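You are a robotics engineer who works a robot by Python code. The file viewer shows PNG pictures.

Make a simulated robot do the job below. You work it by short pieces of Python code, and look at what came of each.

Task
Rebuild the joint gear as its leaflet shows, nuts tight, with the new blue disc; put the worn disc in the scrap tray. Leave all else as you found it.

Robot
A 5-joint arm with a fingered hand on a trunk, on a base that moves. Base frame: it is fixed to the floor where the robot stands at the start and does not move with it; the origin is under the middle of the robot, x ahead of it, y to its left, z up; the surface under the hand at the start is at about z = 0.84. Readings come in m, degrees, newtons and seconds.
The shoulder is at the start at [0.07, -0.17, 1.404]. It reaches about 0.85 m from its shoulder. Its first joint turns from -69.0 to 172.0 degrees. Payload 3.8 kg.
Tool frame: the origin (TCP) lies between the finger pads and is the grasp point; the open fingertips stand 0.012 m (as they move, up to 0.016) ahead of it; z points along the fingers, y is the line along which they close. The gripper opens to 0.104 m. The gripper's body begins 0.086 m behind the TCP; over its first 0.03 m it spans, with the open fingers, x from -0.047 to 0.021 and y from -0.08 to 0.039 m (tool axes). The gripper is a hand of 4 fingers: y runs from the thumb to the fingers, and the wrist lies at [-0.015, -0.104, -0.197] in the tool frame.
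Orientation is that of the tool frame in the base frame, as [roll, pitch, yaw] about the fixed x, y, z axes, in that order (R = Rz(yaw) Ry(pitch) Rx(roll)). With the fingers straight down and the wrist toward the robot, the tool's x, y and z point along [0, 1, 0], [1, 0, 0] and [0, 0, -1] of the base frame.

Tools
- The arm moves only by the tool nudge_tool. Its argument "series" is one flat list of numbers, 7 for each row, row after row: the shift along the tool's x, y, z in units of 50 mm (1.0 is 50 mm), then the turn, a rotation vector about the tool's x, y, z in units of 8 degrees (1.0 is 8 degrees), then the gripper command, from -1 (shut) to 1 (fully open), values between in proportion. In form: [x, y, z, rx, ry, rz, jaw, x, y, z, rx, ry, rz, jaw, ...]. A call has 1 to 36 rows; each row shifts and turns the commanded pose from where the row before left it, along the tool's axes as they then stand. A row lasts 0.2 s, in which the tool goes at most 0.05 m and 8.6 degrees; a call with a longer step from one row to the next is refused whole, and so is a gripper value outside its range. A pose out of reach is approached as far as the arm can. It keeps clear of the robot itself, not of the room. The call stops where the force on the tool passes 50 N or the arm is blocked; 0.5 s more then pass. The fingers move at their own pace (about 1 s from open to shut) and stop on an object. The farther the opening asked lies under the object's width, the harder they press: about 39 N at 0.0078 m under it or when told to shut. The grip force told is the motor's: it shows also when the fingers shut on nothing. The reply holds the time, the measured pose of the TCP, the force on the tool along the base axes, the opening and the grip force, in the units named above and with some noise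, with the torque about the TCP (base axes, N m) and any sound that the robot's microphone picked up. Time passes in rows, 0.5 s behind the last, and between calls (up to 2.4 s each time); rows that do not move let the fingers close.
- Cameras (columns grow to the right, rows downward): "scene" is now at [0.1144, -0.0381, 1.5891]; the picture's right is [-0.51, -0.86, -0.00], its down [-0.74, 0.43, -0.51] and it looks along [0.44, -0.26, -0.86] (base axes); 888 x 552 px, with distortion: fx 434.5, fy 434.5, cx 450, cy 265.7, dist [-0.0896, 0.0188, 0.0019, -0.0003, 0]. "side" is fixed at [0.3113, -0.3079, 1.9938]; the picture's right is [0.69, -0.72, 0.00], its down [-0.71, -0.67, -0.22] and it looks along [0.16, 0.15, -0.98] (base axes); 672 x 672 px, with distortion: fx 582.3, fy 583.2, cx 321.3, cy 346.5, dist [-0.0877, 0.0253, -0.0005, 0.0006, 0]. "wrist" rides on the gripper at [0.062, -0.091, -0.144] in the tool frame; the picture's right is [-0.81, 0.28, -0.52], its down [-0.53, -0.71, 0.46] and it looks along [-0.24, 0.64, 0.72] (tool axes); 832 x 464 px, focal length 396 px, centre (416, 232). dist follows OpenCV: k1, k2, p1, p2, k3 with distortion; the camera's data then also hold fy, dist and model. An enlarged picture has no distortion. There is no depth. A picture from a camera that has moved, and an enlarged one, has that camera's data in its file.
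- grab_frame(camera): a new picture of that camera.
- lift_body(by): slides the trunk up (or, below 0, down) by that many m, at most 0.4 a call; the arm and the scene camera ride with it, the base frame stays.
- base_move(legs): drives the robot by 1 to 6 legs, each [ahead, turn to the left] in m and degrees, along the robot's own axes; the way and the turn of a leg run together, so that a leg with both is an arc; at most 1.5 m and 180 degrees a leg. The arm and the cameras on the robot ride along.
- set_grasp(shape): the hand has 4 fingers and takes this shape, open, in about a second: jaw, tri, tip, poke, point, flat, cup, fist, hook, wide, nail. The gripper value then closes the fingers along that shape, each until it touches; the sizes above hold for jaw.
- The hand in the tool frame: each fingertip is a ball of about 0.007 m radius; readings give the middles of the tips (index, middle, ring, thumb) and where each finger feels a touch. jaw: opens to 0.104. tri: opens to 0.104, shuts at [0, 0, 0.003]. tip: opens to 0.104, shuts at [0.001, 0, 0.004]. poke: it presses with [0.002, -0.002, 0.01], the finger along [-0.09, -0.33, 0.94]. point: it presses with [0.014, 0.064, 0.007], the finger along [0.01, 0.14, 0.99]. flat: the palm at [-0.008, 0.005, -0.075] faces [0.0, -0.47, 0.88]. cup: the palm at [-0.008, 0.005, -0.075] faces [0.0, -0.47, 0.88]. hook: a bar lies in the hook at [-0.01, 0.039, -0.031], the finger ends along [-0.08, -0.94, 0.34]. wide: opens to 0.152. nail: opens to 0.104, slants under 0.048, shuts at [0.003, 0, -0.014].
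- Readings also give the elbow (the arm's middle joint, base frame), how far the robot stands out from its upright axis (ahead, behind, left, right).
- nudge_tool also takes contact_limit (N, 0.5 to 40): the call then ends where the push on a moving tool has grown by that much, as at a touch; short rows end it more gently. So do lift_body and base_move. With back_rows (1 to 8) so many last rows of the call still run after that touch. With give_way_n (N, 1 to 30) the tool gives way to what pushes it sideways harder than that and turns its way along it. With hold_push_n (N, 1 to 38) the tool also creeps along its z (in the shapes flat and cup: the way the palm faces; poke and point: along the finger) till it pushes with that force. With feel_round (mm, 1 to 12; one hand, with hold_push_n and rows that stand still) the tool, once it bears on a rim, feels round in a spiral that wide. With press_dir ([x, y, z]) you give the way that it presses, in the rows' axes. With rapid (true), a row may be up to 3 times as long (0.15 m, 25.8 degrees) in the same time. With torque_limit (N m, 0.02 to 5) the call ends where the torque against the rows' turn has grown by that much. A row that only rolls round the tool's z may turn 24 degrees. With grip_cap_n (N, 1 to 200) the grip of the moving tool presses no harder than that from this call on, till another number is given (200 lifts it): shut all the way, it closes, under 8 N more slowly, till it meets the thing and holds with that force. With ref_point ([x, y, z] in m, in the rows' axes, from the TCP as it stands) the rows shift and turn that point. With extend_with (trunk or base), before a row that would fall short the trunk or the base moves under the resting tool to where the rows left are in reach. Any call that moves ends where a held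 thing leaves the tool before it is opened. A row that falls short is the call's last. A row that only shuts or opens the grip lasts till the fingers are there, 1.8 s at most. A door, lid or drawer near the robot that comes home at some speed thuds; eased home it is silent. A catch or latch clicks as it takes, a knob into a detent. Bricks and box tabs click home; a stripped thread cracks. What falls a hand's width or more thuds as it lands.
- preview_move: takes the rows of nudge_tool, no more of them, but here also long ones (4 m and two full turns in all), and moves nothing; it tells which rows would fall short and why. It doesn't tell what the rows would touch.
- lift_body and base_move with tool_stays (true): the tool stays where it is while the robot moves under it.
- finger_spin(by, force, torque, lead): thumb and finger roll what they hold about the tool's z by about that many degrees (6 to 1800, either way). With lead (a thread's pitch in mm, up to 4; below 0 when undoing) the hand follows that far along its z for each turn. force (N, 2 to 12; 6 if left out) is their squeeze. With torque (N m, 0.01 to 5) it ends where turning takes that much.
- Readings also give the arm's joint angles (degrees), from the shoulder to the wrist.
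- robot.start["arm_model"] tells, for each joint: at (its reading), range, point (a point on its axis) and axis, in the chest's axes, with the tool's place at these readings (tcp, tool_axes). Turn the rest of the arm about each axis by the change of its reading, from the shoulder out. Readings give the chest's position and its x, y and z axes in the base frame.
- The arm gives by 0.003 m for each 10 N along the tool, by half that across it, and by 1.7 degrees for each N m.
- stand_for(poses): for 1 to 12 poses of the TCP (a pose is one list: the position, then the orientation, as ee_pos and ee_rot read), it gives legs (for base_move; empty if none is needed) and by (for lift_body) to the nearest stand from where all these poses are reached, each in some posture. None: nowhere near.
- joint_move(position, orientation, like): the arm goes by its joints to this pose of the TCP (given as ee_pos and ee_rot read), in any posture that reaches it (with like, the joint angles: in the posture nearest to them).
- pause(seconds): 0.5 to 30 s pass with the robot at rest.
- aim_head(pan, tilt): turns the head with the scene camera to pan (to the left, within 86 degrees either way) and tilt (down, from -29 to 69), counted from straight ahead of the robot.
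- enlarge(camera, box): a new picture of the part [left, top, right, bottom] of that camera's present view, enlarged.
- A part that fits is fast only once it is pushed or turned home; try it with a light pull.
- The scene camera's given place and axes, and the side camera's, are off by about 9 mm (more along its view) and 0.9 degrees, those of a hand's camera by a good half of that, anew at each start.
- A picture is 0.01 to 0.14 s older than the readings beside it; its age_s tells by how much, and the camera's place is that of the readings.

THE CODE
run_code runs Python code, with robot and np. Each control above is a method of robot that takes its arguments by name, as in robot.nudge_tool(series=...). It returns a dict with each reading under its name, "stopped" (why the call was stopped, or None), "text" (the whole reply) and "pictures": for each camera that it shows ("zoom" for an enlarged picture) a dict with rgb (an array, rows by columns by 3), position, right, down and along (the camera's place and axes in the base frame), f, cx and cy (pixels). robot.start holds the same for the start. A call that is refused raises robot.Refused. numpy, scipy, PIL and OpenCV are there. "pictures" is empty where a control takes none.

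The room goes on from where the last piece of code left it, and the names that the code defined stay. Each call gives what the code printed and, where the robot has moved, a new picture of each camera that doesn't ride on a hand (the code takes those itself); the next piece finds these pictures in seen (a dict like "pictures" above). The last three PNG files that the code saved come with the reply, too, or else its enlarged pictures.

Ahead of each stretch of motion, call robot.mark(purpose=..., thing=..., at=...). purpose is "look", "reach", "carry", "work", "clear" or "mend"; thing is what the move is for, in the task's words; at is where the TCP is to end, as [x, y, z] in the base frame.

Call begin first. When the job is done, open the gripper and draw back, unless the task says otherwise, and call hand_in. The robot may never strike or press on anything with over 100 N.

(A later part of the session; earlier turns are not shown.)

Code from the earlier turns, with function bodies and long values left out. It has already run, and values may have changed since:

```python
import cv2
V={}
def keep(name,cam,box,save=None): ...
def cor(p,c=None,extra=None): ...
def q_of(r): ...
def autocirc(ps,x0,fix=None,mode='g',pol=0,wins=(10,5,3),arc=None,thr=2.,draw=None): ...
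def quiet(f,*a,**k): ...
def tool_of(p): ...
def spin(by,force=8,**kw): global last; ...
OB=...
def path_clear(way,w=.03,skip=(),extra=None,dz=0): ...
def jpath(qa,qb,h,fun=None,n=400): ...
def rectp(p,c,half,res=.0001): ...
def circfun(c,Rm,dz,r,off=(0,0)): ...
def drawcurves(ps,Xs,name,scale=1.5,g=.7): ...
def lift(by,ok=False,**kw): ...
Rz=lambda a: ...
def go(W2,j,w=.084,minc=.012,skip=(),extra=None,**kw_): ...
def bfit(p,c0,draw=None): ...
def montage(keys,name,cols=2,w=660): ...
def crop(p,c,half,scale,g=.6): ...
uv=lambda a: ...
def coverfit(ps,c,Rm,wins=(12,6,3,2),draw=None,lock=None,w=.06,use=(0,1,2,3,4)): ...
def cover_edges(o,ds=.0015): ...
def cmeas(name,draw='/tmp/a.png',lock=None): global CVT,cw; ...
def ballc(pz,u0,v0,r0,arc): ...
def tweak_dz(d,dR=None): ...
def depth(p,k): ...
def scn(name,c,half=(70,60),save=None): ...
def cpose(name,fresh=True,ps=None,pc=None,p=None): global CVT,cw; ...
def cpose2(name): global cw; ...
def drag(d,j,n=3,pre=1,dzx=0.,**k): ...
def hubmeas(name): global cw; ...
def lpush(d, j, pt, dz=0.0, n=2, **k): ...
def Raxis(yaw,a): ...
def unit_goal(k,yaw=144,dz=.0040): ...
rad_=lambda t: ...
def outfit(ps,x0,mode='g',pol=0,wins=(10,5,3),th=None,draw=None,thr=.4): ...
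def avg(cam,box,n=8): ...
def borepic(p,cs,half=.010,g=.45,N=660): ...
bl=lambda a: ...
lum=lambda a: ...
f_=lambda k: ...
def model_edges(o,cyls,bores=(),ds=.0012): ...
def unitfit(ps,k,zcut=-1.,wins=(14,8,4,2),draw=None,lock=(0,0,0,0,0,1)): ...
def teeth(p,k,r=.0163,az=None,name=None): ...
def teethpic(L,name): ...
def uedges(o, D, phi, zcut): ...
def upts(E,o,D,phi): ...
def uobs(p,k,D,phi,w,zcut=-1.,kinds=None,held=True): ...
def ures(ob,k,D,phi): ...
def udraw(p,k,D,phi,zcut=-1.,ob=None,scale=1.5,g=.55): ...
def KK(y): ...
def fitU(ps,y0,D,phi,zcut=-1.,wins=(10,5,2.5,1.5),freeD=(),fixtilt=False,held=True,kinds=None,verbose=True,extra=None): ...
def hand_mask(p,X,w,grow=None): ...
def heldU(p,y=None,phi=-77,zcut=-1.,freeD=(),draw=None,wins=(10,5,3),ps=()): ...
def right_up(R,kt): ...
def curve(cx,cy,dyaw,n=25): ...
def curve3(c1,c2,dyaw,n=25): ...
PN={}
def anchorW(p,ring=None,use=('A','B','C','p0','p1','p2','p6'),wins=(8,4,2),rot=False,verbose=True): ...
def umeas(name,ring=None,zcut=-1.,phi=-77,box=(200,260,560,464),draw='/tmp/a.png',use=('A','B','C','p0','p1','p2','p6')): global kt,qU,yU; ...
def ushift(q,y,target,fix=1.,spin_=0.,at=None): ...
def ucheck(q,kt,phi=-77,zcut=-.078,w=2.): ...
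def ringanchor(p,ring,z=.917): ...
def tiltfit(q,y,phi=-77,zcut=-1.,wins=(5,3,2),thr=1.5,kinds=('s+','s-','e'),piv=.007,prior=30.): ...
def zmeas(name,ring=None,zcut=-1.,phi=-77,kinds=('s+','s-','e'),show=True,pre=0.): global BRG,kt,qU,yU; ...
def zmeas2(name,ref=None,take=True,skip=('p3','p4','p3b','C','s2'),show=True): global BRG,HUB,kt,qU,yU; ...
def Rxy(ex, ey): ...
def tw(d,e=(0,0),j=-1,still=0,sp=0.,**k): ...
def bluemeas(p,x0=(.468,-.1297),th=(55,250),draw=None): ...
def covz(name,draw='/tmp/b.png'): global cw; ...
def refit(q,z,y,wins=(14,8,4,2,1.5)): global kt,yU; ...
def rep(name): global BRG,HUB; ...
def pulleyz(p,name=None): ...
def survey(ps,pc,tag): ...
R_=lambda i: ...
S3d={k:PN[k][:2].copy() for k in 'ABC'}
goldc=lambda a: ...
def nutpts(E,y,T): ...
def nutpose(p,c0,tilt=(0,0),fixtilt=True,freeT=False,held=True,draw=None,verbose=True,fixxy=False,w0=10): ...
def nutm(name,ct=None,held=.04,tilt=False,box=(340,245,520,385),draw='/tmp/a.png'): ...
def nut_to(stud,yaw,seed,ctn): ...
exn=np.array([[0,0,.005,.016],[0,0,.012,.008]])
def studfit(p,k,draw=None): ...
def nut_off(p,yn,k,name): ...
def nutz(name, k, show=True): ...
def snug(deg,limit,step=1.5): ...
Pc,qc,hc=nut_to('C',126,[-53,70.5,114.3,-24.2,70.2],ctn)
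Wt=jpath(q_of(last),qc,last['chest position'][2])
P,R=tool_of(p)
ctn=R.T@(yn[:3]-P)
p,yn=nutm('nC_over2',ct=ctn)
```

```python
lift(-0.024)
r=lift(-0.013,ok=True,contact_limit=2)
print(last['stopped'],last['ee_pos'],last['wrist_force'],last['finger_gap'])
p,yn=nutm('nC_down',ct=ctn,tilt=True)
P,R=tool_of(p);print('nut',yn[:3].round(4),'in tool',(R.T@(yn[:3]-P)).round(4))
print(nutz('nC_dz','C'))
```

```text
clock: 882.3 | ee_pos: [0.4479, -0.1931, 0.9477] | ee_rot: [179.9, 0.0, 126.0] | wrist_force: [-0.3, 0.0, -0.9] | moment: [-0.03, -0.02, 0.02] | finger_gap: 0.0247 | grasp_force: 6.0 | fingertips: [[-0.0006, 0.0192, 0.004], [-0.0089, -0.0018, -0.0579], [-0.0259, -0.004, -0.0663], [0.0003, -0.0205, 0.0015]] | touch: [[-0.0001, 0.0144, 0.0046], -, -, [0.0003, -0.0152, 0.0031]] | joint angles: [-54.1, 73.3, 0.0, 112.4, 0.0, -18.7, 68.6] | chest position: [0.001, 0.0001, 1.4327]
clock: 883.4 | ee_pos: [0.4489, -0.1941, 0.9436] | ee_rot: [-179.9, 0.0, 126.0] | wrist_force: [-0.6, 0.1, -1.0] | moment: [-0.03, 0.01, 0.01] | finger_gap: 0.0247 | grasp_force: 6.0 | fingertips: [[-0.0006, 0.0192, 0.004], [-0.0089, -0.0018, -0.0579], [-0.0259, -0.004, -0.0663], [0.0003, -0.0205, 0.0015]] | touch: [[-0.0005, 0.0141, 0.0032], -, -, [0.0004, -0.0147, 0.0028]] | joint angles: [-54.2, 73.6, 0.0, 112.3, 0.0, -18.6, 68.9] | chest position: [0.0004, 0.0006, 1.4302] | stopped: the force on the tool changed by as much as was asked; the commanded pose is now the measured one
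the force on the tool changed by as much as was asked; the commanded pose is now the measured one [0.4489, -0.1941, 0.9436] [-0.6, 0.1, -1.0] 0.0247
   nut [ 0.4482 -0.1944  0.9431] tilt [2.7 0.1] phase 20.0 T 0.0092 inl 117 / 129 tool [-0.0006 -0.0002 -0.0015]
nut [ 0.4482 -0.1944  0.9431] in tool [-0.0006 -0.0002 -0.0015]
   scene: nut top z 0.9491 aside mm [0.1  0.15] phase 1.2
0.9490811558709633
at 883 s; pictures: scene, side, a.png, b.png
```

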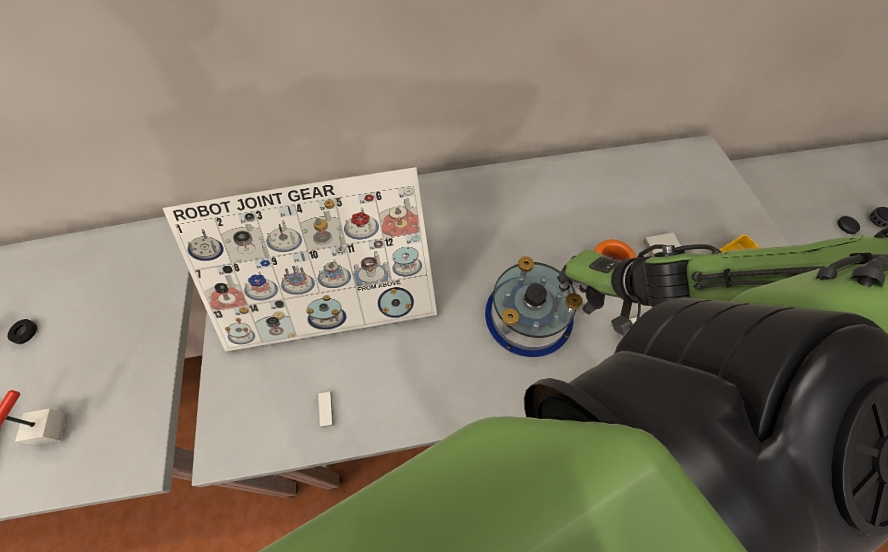

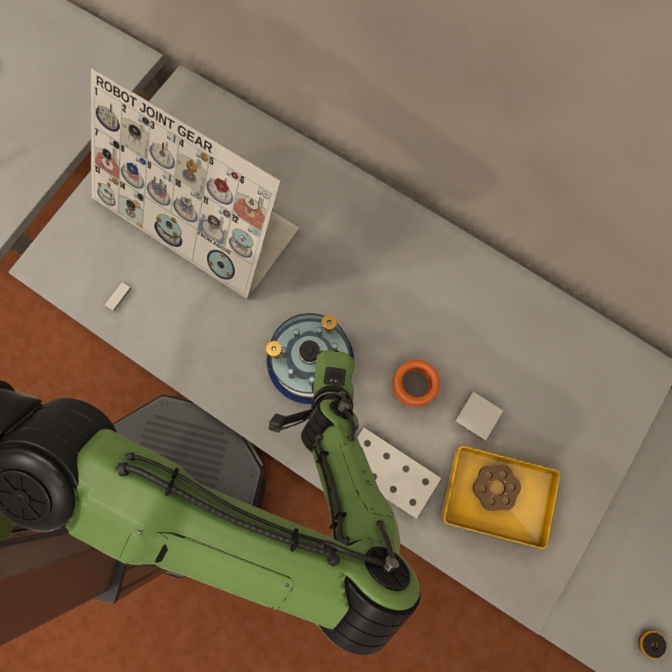

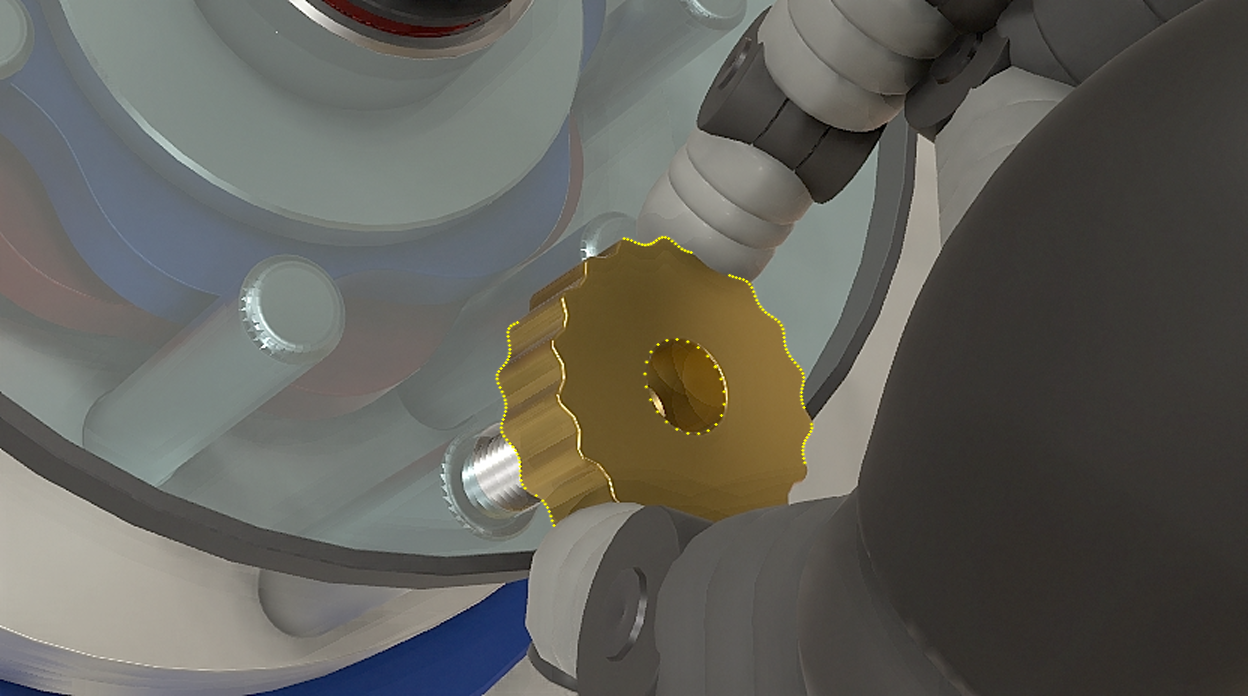

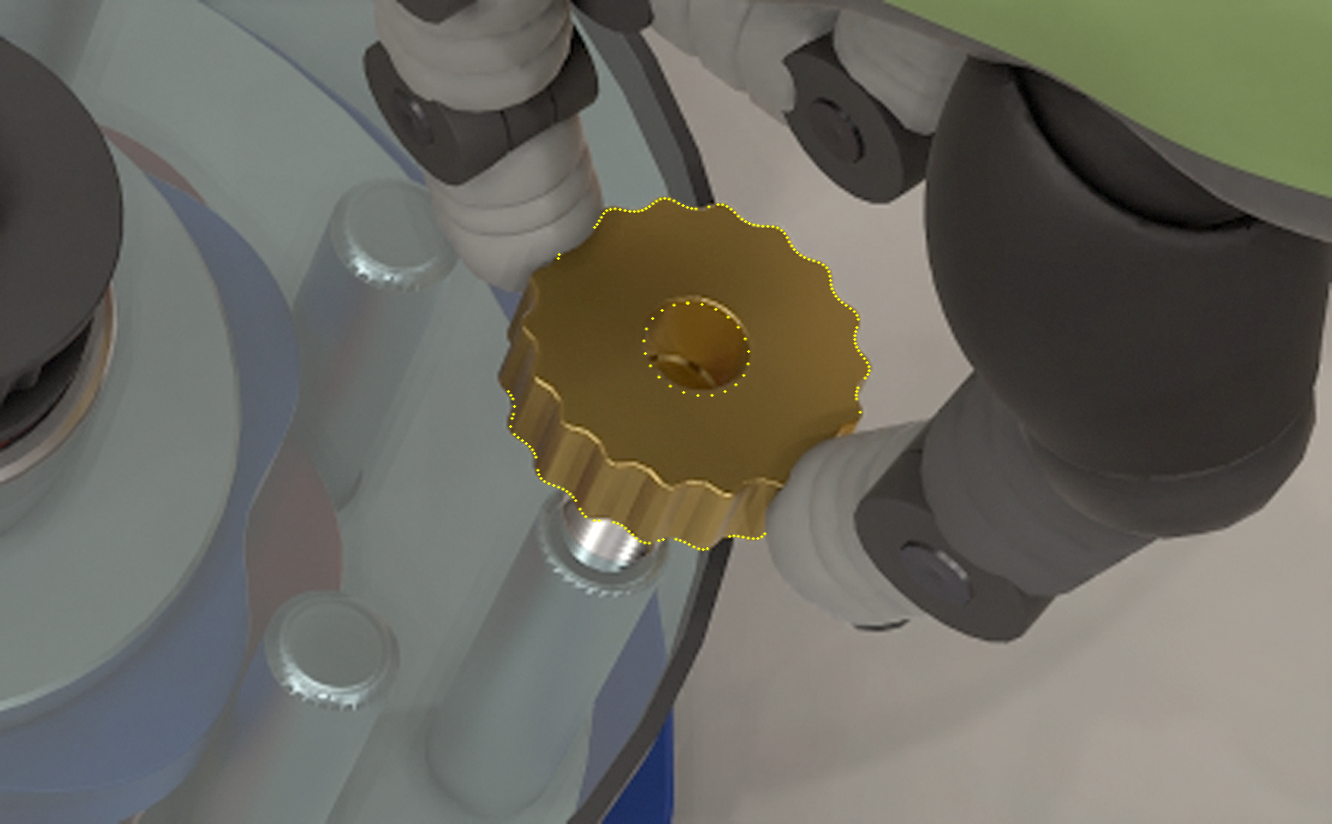

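```python
print(PN)
pw=keep('nC_wide','wrist',(200,150,560,400))
pa=anchorW(pw,use=('p3','p4','p5','p6','p2','p1','p0','B','A'),wins=(10,5,3,2))
y=nutpose(pa,yn[:3],held=.04,fixtilt=False,w0=24)
c,Rm=KK(y[:5]);b=c-Rm[:,2]*.0158
print('wrist: top',c.round(4),'bottom',b.round(4),'stud-bottom',((np.array(PN['C'][:2])-b[:2])*1000).round(2))
drawcurves([pa],[circfun(np.array(PN[k][:3]),np.eye(3),0,PN[k][3])(np.linspace(0,6.28,24)) for k in PN]+[circfun(np.r_[PN['C'][:2],.9196],np.eye(3),0,.006)(np.linspace(0,6.28,24))],'/tmp/a.png')
# the same for the earlier picture
pb=anchorW(V['nC_over2'],use=('p3','p4','p5','p6','C'),wins=(16,8,3,2))
y0=nutpose(pb,np.array([.4469,-.1944,.972]),held=.04,w0=24);print('before: stud-nut',((np.array(PN['C'][:2])-y0[:2])*1000).round(2))
pb2=anchorW(V['nC_down'],use=('p3','p4','p5','p6'),wins=(16,8,3,2));y1=nutpose(pb2,yn[:3],held=.04,fixtilt=False,w0=24)
```

```text
{'p0': array([ 0.5142, -0.1119,  0.913 ,  0.0046]), 'p1': array([ 0.4818, -0.0832,  0.913 ,  0.0046]), 'p2': array([ 0.4394, -0.0907,  0.913 ,  0.0045]), 'p3': array([ 0.4171, -0.1293,  0.913 ,  0.0044]), 'p4': array([ 0.4343, -0.1709,  0.913 ,  0.0045]), 'p5': array([ 0.4768, -0.1817,  0.913 ,  0.0046]), 'p6': array([ 0.5119, -0.155 ,  0.913 ,  0.0046]), 'A': array([ 0.535 , -0.1194,  0.9275,  0.003 ]), 'B': array([ 0.4263, -0.0795,  0.9275,  0.003 ]), 'C': array([ 0.4461, -0.1936,  0.9275,  0.003 ])}
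   t mm [-0.28 -0.43  3.29] rot [ 0.  0. -0.] [(2, 6), (4, 8), (0, 0), (14, 17), (11, 17), (8, 15), (7, 14), (0, 0), (0, 0)]
   nut [ 0.4484 -0.1948  0.9458] tilt [2.4 0.3] phase 0.0 T 0.0092 inl 121 / 132 tool [-0.0008  0.0003 -0.0008]
wrist: top [ 0.4484 -0.1948  0.9458] bottom [ 0.4478 -0.1948  0.93  ] stud-bottom [-1.66  1.22]
   t mm [-0.9  -0.27  1.78] rot [-0. -0. -0.] [(0, 0), (5, 6), (2, 5), (17, 23), (4, 7)]
   nut [ 0.4459 -0.1947  0.9731] tilt [ 0. -0.] phase 19.8 T 0.0092 inl 111 / 132 tool [-0.0002 -0.0004 -0.0007]
before: stud-nut [0.17 1.04]
   t mm [ 15.2    0.77 -25.38] rot [ 0. -0.  0.] [(0, 0), (19, 22), (0, 0), (0, 0)]
   nut [ 0.4365 -0.187   0.9532] tilt [-28.4  35.9] phase 15.4 T 0.0092 inl 16 / 24 tool [ 0.0207 -0.0181 -0.0369]
at 883 s; pictures: a.png
```

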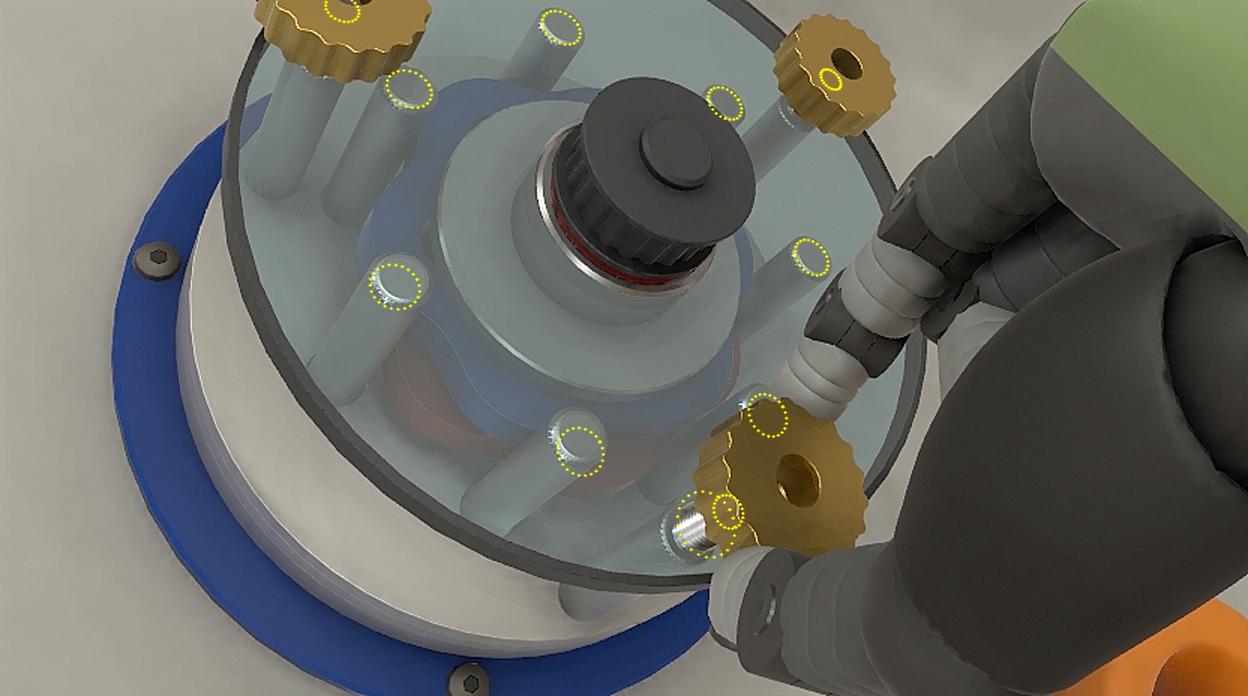

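```python
def pintop(p,xy,draw=None):
    best=None
    o=np.array(cor(p)['position'])[:2]-np.array(xy);a0=np.degrees(np.arctan2(o[1],o[0]))
    x=quiet(autocirc,[p],[*xy,.912,.0056],fix={2:.912,3:.0056},mode='g',pol=0,wins=(14,8,4,2),arc=(a0+95,a0+265),thr=.5)
    if draw: drawcurves([p],[circfun(x[:3],np.eye(3),0,.0056)(np.linspace(0,6.28,30))],draw)
    return x[:2]
x1=pintop(V['nC_over2'],(.4350,-.1690),'/tmp/a.png');x2=pintop(V['nC_down'],(.4350,-.1690),'/tmp/b.png')
x3=pintop(V['nC_over2_s'],(.4350,-.1690));x4=pintop(V['nC_dz'],(.4350,-.1690),'/tmp/c.png')
print(x1,x2,x3,x4)
```

```text
[ 0.4352 -0.1685] [ 0.4341 -0.1687] [ 0.4352 -0.1684] [ 0.436  -0.1674]
at 883 s; pictures: a.png, b.png, c.png
```

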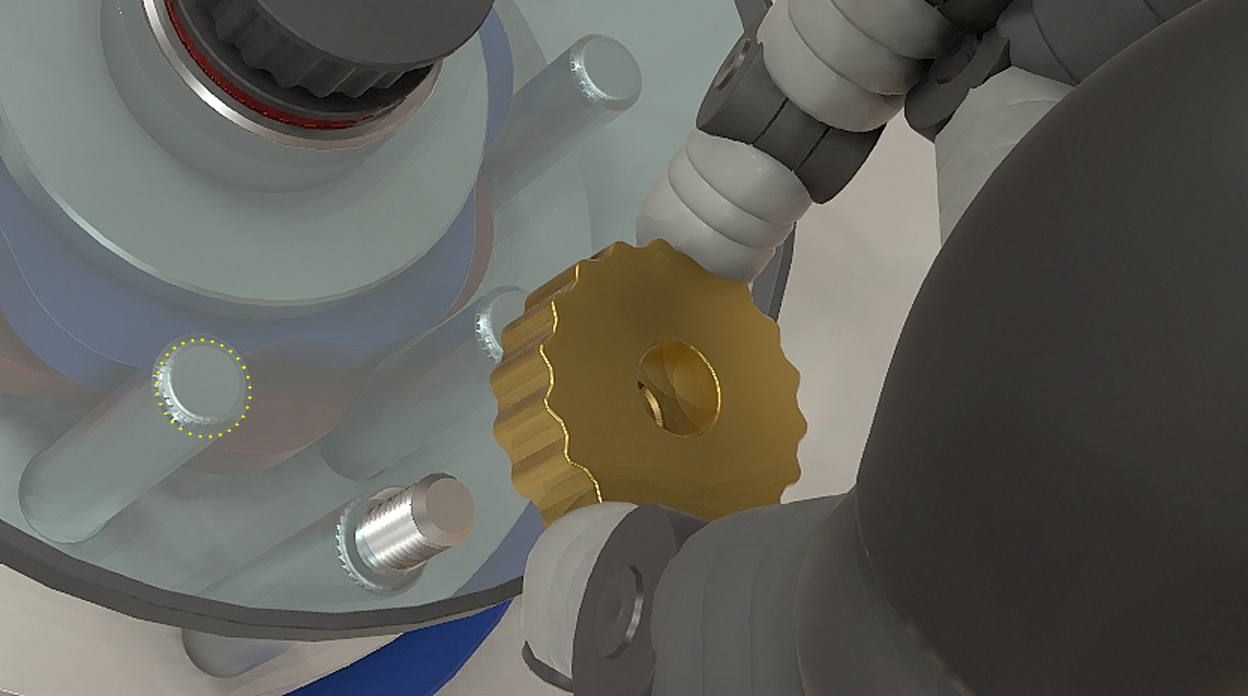

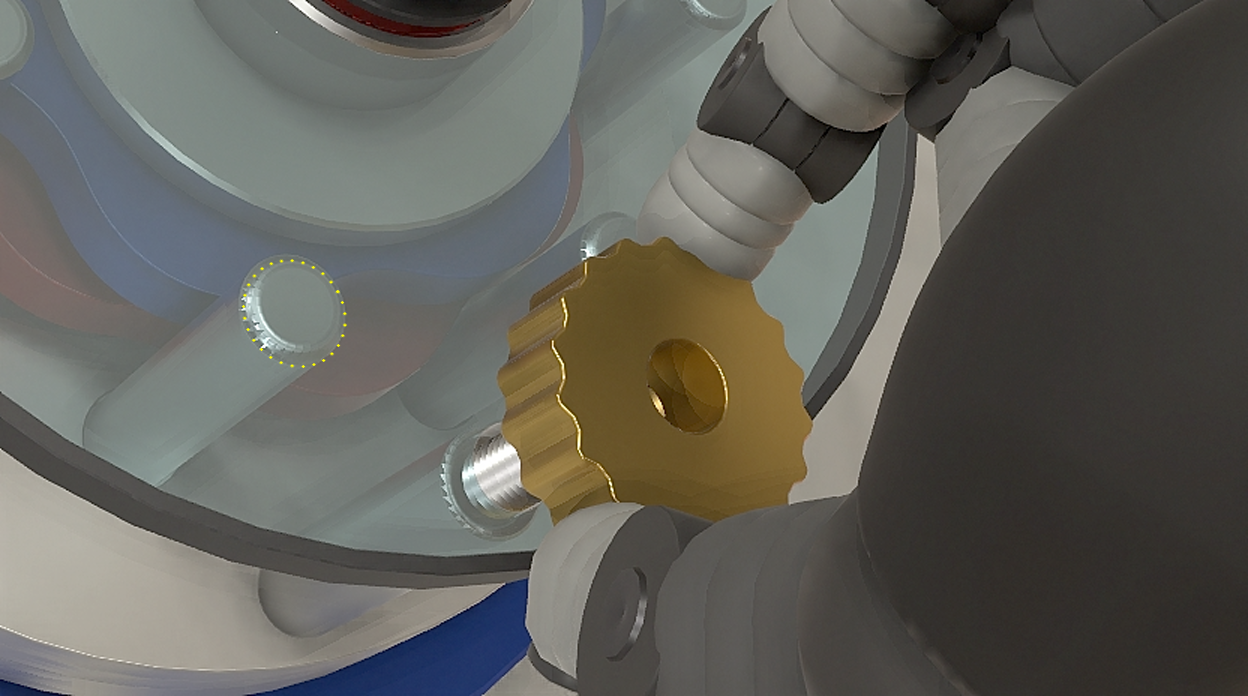

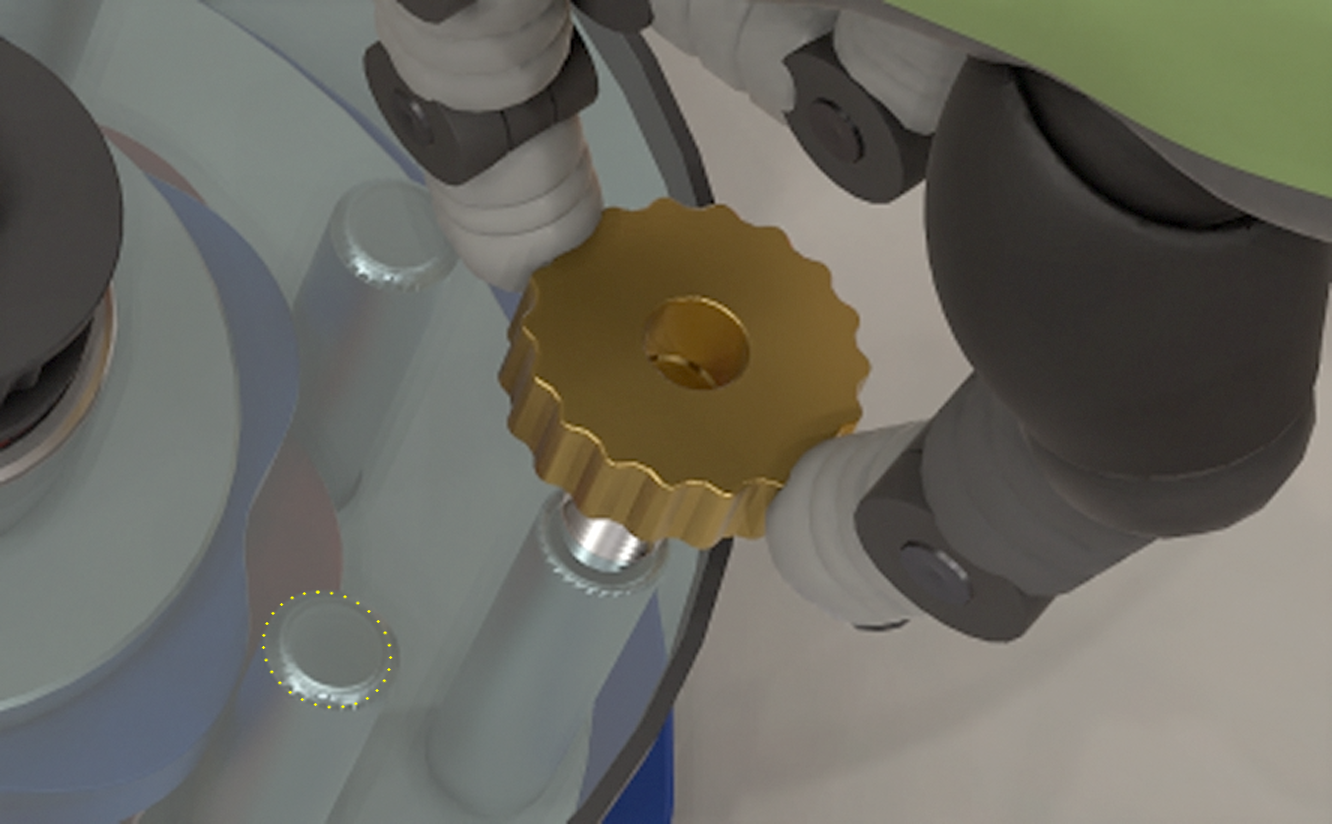

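```python
def pshift(ref,p,c,half,srch=.004):
    a=rectp(ref,np.array(c),half);m=rectp(p,np.array(c),half+srch)
    r=cv2.matchTemplate(m,a,cv2.TM_CCOEFF_NORMED);j,i=np.unravel_index(r.argmax(),r.shape);sub=lambda y0,y1,y2:.5*(y0-y2)/(y0-2*y1+y2)
    return np.array([i+sub(*r[j,i-1:i+2]),j+sub(*r[j-1:j+2,i])])*.0001-srch,float(r.max())
def offC(pw,ps,yn):
    out=[]
    for ref,p,s0 in ((V['nC_over2'],pw,np.array([.4462,-.1936])),(V['nC_over2_s'],ps,np.array([.44635,-.1941]))):
        sh=[pshift(ref,p,c,h) for c,h in (((.4352,-.1685,.9125),.0062),((.4425,-.1925,.9125),.0045))];print('   shifts',[((s*1000).round(2),round(v,2)) for s,v in sh])
        s=s0+np.average([x[0] for x in sh],axis=0,weights=[x[1]**8 for x in sh])
        y=yn if p is pw else nutpose(p,yn[:3],tilt=tuple(yn[3:5]),w0=30,verbose=False)
        if p is ps: y=nutpose(p,y[:3],tilt=tuple(yn[3:5]),verbose=False)
        c,Rm=KK(y[:5]);o=np.array(cor(p)['position']);out.append((o,c,Rm,s))
    res=[]
    for z in np.arange(-3,3.01,1)*.001+yn[2]:
        l=[]
        for k,(o,c,Rm,s) in enumerate(out):
            if k==0:
                oo=o+[0,0,z-c[2]];g=(oo[2]-.92)/(o[2]-.92);ss=o[:2]+(s-o[:2])*g;cc=np.r_[c[:2],z]
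            else: ss=s;cc=o+(c-o)*(z-o[2])/(c[2]-o[2])
            l.append(((ss-(cc-Rm[:,2]*.0158)[:2])*1000).round(2))
        print('   nut top z',round(z,4),'stud-bottom wrist',l[0],'scene',l[1])
ps=scn('nC_down_s',[*S3d['C'],.935],(26,20))
offC(V['nC_down'],ps,yn)
```

```text
   shifts [(array([-1.  , -0.18]), 0.96), (array([-1.  ,  0.16]), 0.9)]
   shifts [(array([0.43, 0.25]), 0.98), (array([0.36, 0.31]), 0.88)]
   nut top z 0.9401 stud-bottom wrist [-4.32  0.83] scene [-3.72  2.17]
   nut top z 0.9411 stud-bottom wrist [-3.64  0.8 ] scene [-3.23  1.85]
   nut top z 0.9421 stud-bottom wrist [-2.97  0.78] scene [-2.73  1.53]
   nut top z 0.9431 stud-bottom wrist [-2.29  0.75] scene [-2.23  1.21]
   nut top z 0.9441 stud-bottom wrist [-1.62  0.72] scene [-1.74  0.89]
   nut top z 0.9451 stud-bottom wrist [-0.94  0.69] scene [-1.24  0.57]
   nut top z 0.9461 stud-bottom wrist [-0.26  0.66] scene [-0.74  0.25]
at 883 s; pictures: 1342_zoom.png
```

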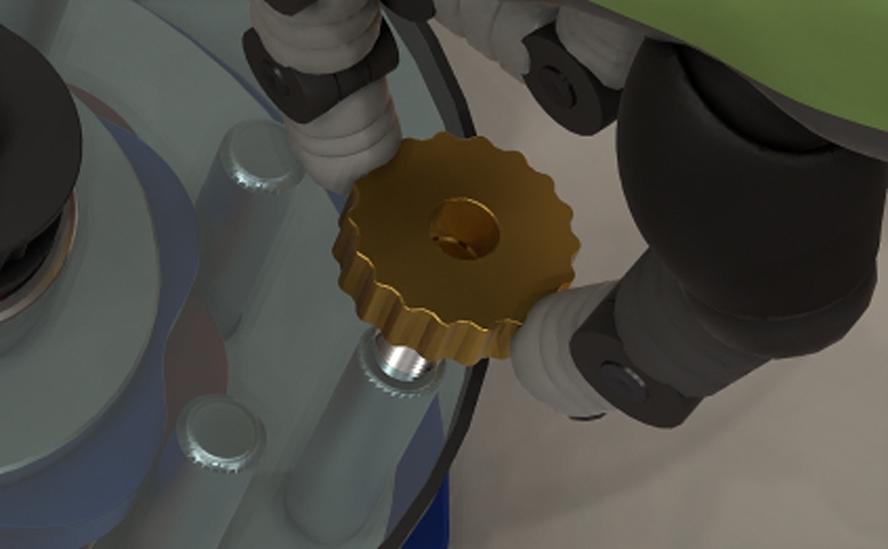

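```python
robot.mark(purpose='mend',thing='nut C: centre it over its stud',at=[0.447,-0.1932,0.945])
lift(0.003)
tw((-.0019,.00085))
p,yn=nutm('nC_over3',ct=ctn,tilt=True)
ps=scn('nC_over3_s',[*S3d['C'],.935],(26,20))
offC(p,ps,yn)
```

```text
clock: 884.0 | ee_pos: [0.4487, -0.1941, 0.9462] | ee_rot: [180.0, 0.0, 126.0] | wrist_force: [0.3, 0.3, -0.4] | moment: [0.02, -0.03, -0.01] | finger_gap: 0.0254 | grasp_force: 6.4 | fingertips: [[-0.0006, 0.0192, 0.004], [-0.0089, -0.002, -0.0587], [-0.0259, -0.004, -0.0663], [0.0003, -0.0205, 0.0015]] | touch: [[0.0, 0.0139, 0.0044], -, -, [0.0021, -0.0148, 0.0029]] | joint angles: [-54.2, 73.5, 0.0, 112.2, 0.0, -18.5, 68.8] | chest position: [0.0012, -0.001, 1.433]
   dz mm -0.37
clock: 885.2 | ee_pos: [0.4459, -0.1923, 0.9463] | ee_rot: [179.9, 0.0, 126.0] | wrist_force: [0.2, 0.2, -1.3] | moment: [0.01, 0.0, -0.01] | finger_gap: 0.0254 | grasp_force: 6.3 | fingertips: [[-0.0006, 0.0192, 0.004], [-0.0089, -0.002, -0.0587], [-0.0259, -0.004, -0.0663], [0.0003, -0.0205, 0.0015]] | touch: [[-0.0003, 0.0135, 0.0039], -, -, [0.0013, -0.0156, 0.002]] | joint angles: [-54.2, 73.1, 0.0, 112.5, 0.0, -18.8, 68.4] | joints allow a turn about the tool's z of: [50.0, 0.0] | chest position: [0.001, -0.0011, 1.4328]
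   nut [ 0.4454 -0.1944  0.946 ] tilt [ 3.2 -1.1] phase 18.6 T 0.0092 inl 113 / 129 tool [-0.     -0.0005 -0.0018]
   shifts [(array([-0.6 , -0.92]), 0.96), (array([-0.54, -0.69]), 0.89)]
   shifts [(array([0.16, 0.08]), 0.98), (array([-0.03,  0.16]), 0.48)]
   nut top z 0.943 stud-bottom wrist [-0.89 -0.28] scene [-0.46  0.63]
   nut top z 0.944 stud-bottom wrist [-0.21 -0.31] scene [0.03 0.31]
   nut top z 0.945 stud-bottom wrist [ 0.47 -0.35] scene [ 0.52 -0.01]
   nut top z 0.946 stud-bottom wrist [ 1.15 -0.38] scene [ 1.02 -0.33]
   nut top z 0.947 stud-bottom wrist [ 1.83 -0.41] scene [ 1.51 -0.65]
   nut top z 0.948 stud-bottom wrist [ 2.51 -0.44] scene [ 2.   -0.97]
   nut top z 0.949 stud-bottom wrist [ 3.19 -0.47] scene [ 2.5  -1.29]
at 885 s; pictures: scene, side, a.png
```

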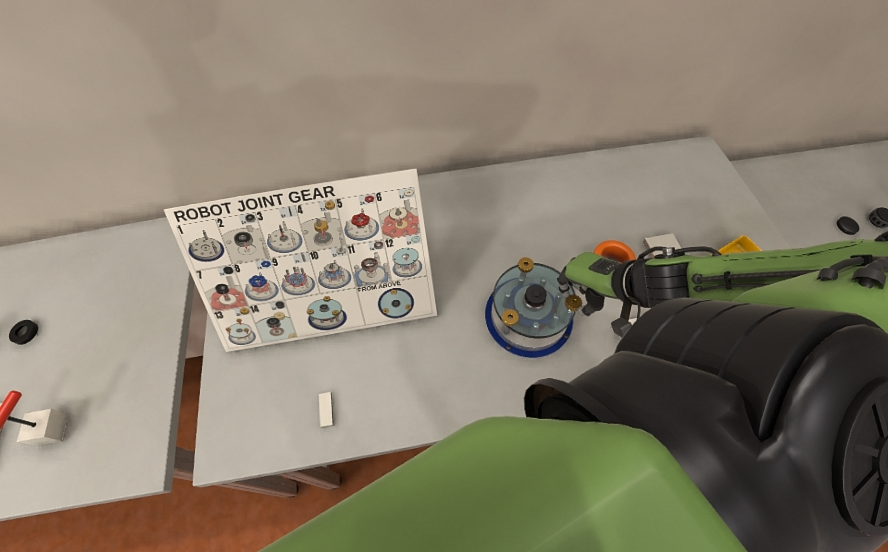

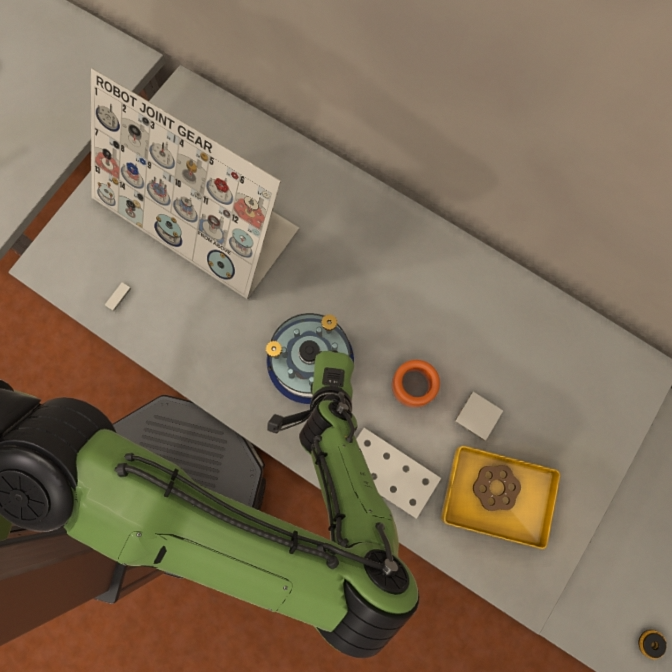

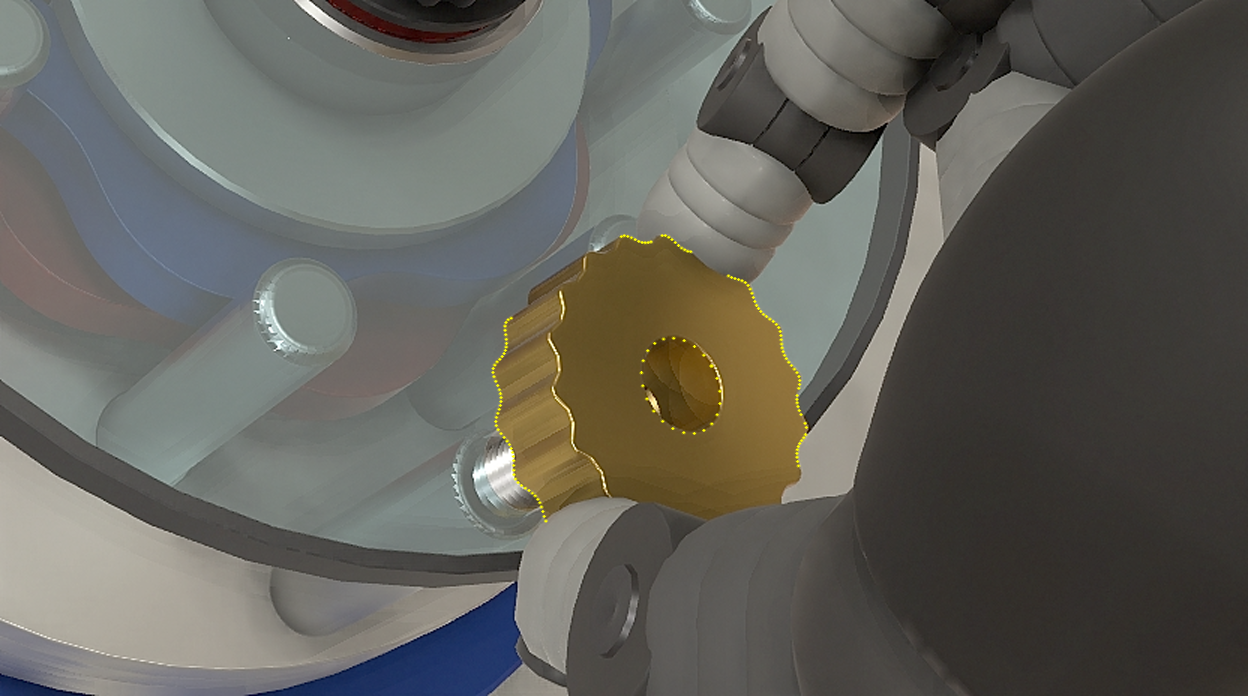

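```python
c,Rm=KK(yn[:5]);print(Rm[:,2])
for e in ((-3.2,1.1),(-2.5,.9),(3.2,-1.1)):
    dR=Rxy(*e);print(e,(dR@Rm[:,2]).round(4),tweak_dz((0,0),dR))
for sp in (-3,0,3,6):
    dR=Rz(sp)@Rxy(-3.0,1.0);print(sp,tweak_dz((.0002,0),dR))
p,y2=nutm('nC_over3b',ct=ctn,tilt=True)
```

```text
[ 0.0566 -0.0197  0.9982]
(-3.2, 1.1) [ 0.1123 -0.0388  0.9929] (0.004723201429533752, 8.353953195190272e-12)
(-2.5, 0.9) [ 0.1001 -0.0353  0.9943] (0.0038071799347301205, 9.262343540491136e-13)
(3.2, -1.1) [ 0.0008 -0.0005  1.    ] (-0.007841261413729539, 3.2437774266206593e-13)
-3 (0.004369486733790007, 1.7275193462405778e-13)
0 (0.0046253883840325916, 4.338078217391741e-12)
3 (0.005091613744866219, 8.272980530795076e-13)
6 (0.005747589893164262, 3.0388287226700703e-13)
   nut [ 0.4453 -0.1944  0.9462] tilt [ 3.4 -1.2] phase 18.6 T 0.0092 inl 111 / 133 tool [ 0.0001 -0.0006 -0.0019]
at 885 s; pictures: a.png
```

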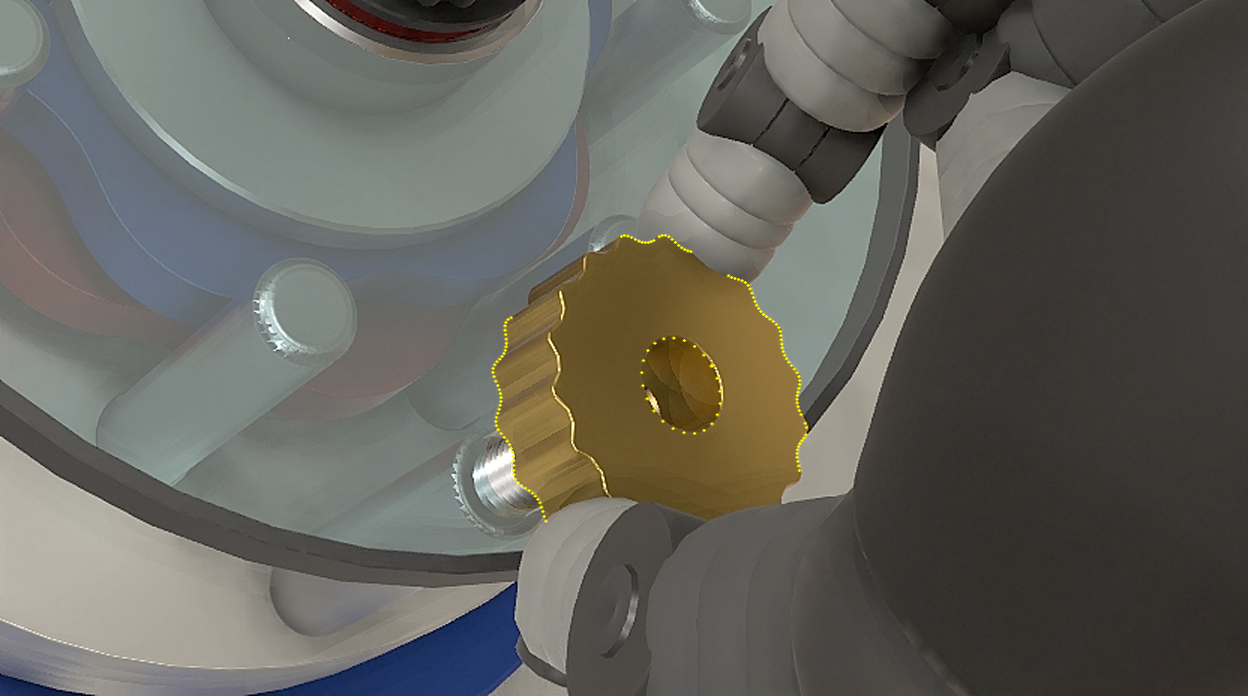

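```python
tw((.0006,-.0002))
p,yn=nutm('nC_over4',ct=ctn,tilt=True)
ps=scn('nC_over4_s',[*S3d['C'],.935],(26,20))
offC(p,ps,yn)
```

```text
dz mm 0.17
clock: 885.5 | ee_pos: [0.4457, -0.1946, 0.9471] | ee_rot: [179.9, 0.0, 126.0] | wrist_force: [0.9, 1.3, -1.4] | moment: [0.02, 0.0, -0.01] | finger_gap: 0.0254 | grasp_force: 5.8 | fingertips: [[-0.0006, 0.0192, 0.004], [-0.0089, -0.002, -0.0587], [-0.0259, -0.004, -0.0663], [0.0003, -0.0205, 0.0015]] | touch: [[-0.0001, 0.0135, 0.0041], -, -, [0.0007, -0.015, 0.0026]] | joint angles: [-54.1, 73.2, 0.0, 112.3, 0.0, -18.6, 68.4] | joints allow a turn about the tool's z of: [50.0, 0.0] | chest position: [0.0011, -0.0011, 1.4328]
   nut [ 0.4461 -0.1946  0.9458] tilt [ 3.2 -0.6] phase 18.4 T 0.0092 inl 114 / 130 tool [-0.     -0.0003 -0.0016]
   shifts [(array([-0.35, -0.58]), 0.95), (array([-0.28, -0.37]), 0.89)]
   shifts [(array([0.17, 0.03]), 0.99), (array([-0.04,  0.15]), 0.59)]
   nut top z 0.9428 stud-bottom wrist [-1.32  0.48] scene [-0.75  1.31]
   nut top z 0.9438 stud-bottom wrist [-0.64  0.45] scene [-0.25  0.99]
   nut top z 0.9448 stud-bottom wrist [0.04 0.42] scene [0.24 0.67]
   nut top z 0.9458 stud-bottom wrist [0.72 0.39] scene [0.73 0.35]
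   nut top z 0.9468 stud-bottom wrist [1.4  0.36] scene [1.22 0.03]
   nut top z 0.9478 stud-bottom wrist [2.08 0.34] scene [ 1.72 -0.29]
   nut top z 0.9488 stud-bottom wrist [2.76 0.31] scene [ 2.21 -0.61]
at 886 s; pictures: scene, side, a.png
```

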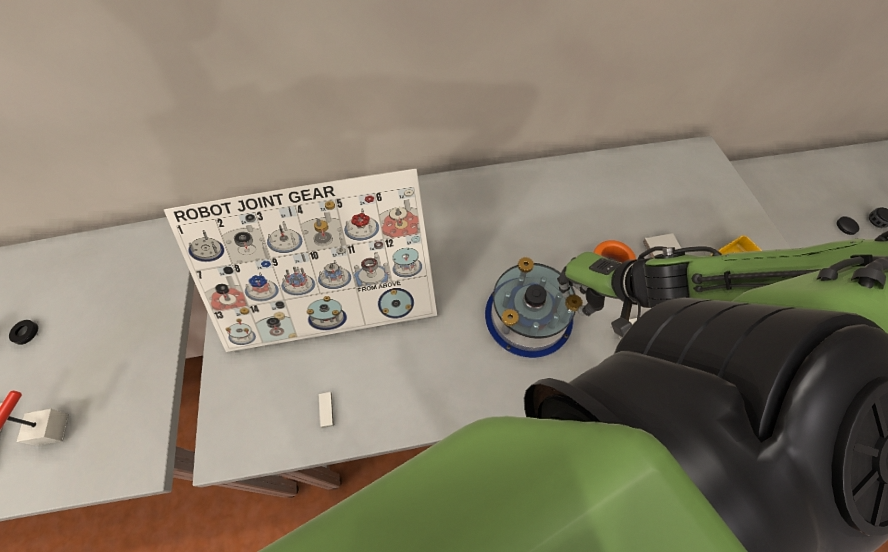

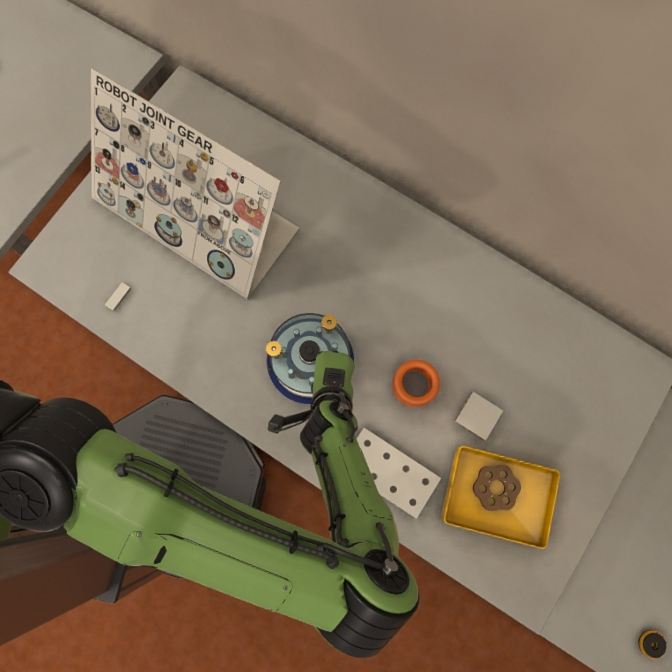

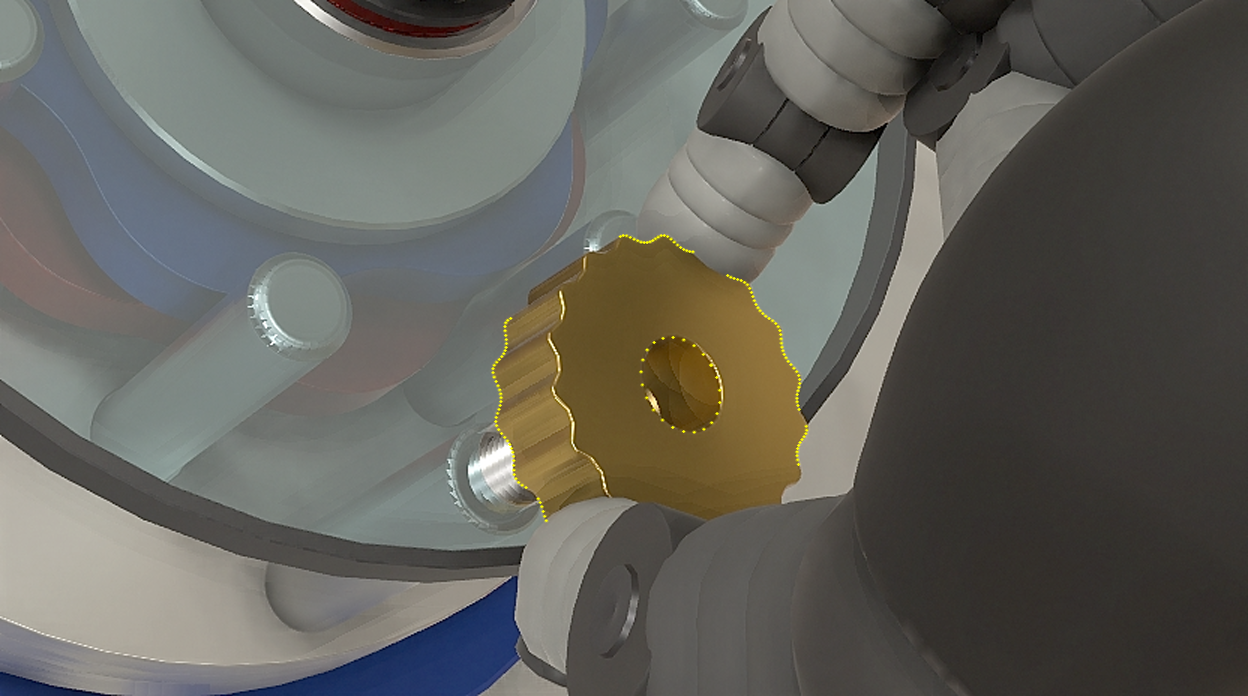

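```python
robot.mark(purpose='carry',thing='nut C onto its stud',at=[0.4462,-0.1937,0.9385])
r=lift(-0.011,ok=True,contact_limit=3)
print(last['stopped'],last['ee_pos'],last['wrist_force'],last['finger_gap'])
p,yn=nutm('nC_down2',ct=ctn,tilt=True)
print(nutz('nC_dz2','C'))
```

```text
clock: 886.8 | ee_pos: [0.4473, -0.1923, 0.9387] | ee_rot: [180.0, -0.1, 126.0] | wrist_force: [-0.7, 1.5, -1.0] | moment: [0.02, -0.06, 0.0] | finger_gap: 0.0257 | grasp_force: 6.2 | fingertips: [[-0.0003, 0.0181, 0.0049], [-0.0089, -0.002, -0.0587], [-0.0259, -0.004, -0.0663], [0.0003, -0.0222, 0.0031]] | touch: [[-0.0002, 0.0125, 0.0045], -, -, [-0.001, -0.0163, 0.0029]] | joint angles: [-54.2, 73.2, 0.0, 112.6, 0.0, -18.8, 68.5] | chest position: [0.0006, 0.0003, 1.4246] | stopped: the force on the tool changed by as much as was asked; the commanded pose is now the measured one
the force on the tool changed by as much as was asked; the commanded pose is now the measured one [0.4473, -0.1923, 0.9387] [-0.7, 1.5, -1.0] 0.0257
   nut [ 0.4469 -0.1929  0.9388] tilt [-0.3  0. ] phase 19.5 T 0.0092 inl 118 / 140 tool [ 0.0004 -0.0009 -0.0009]
   scene: nut top z 0.9384 aside mm [-0.17 -0.26] phase 19.8
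0.9384137491424089
at 887 s; pictures: scene, side, a.png, b.png
```

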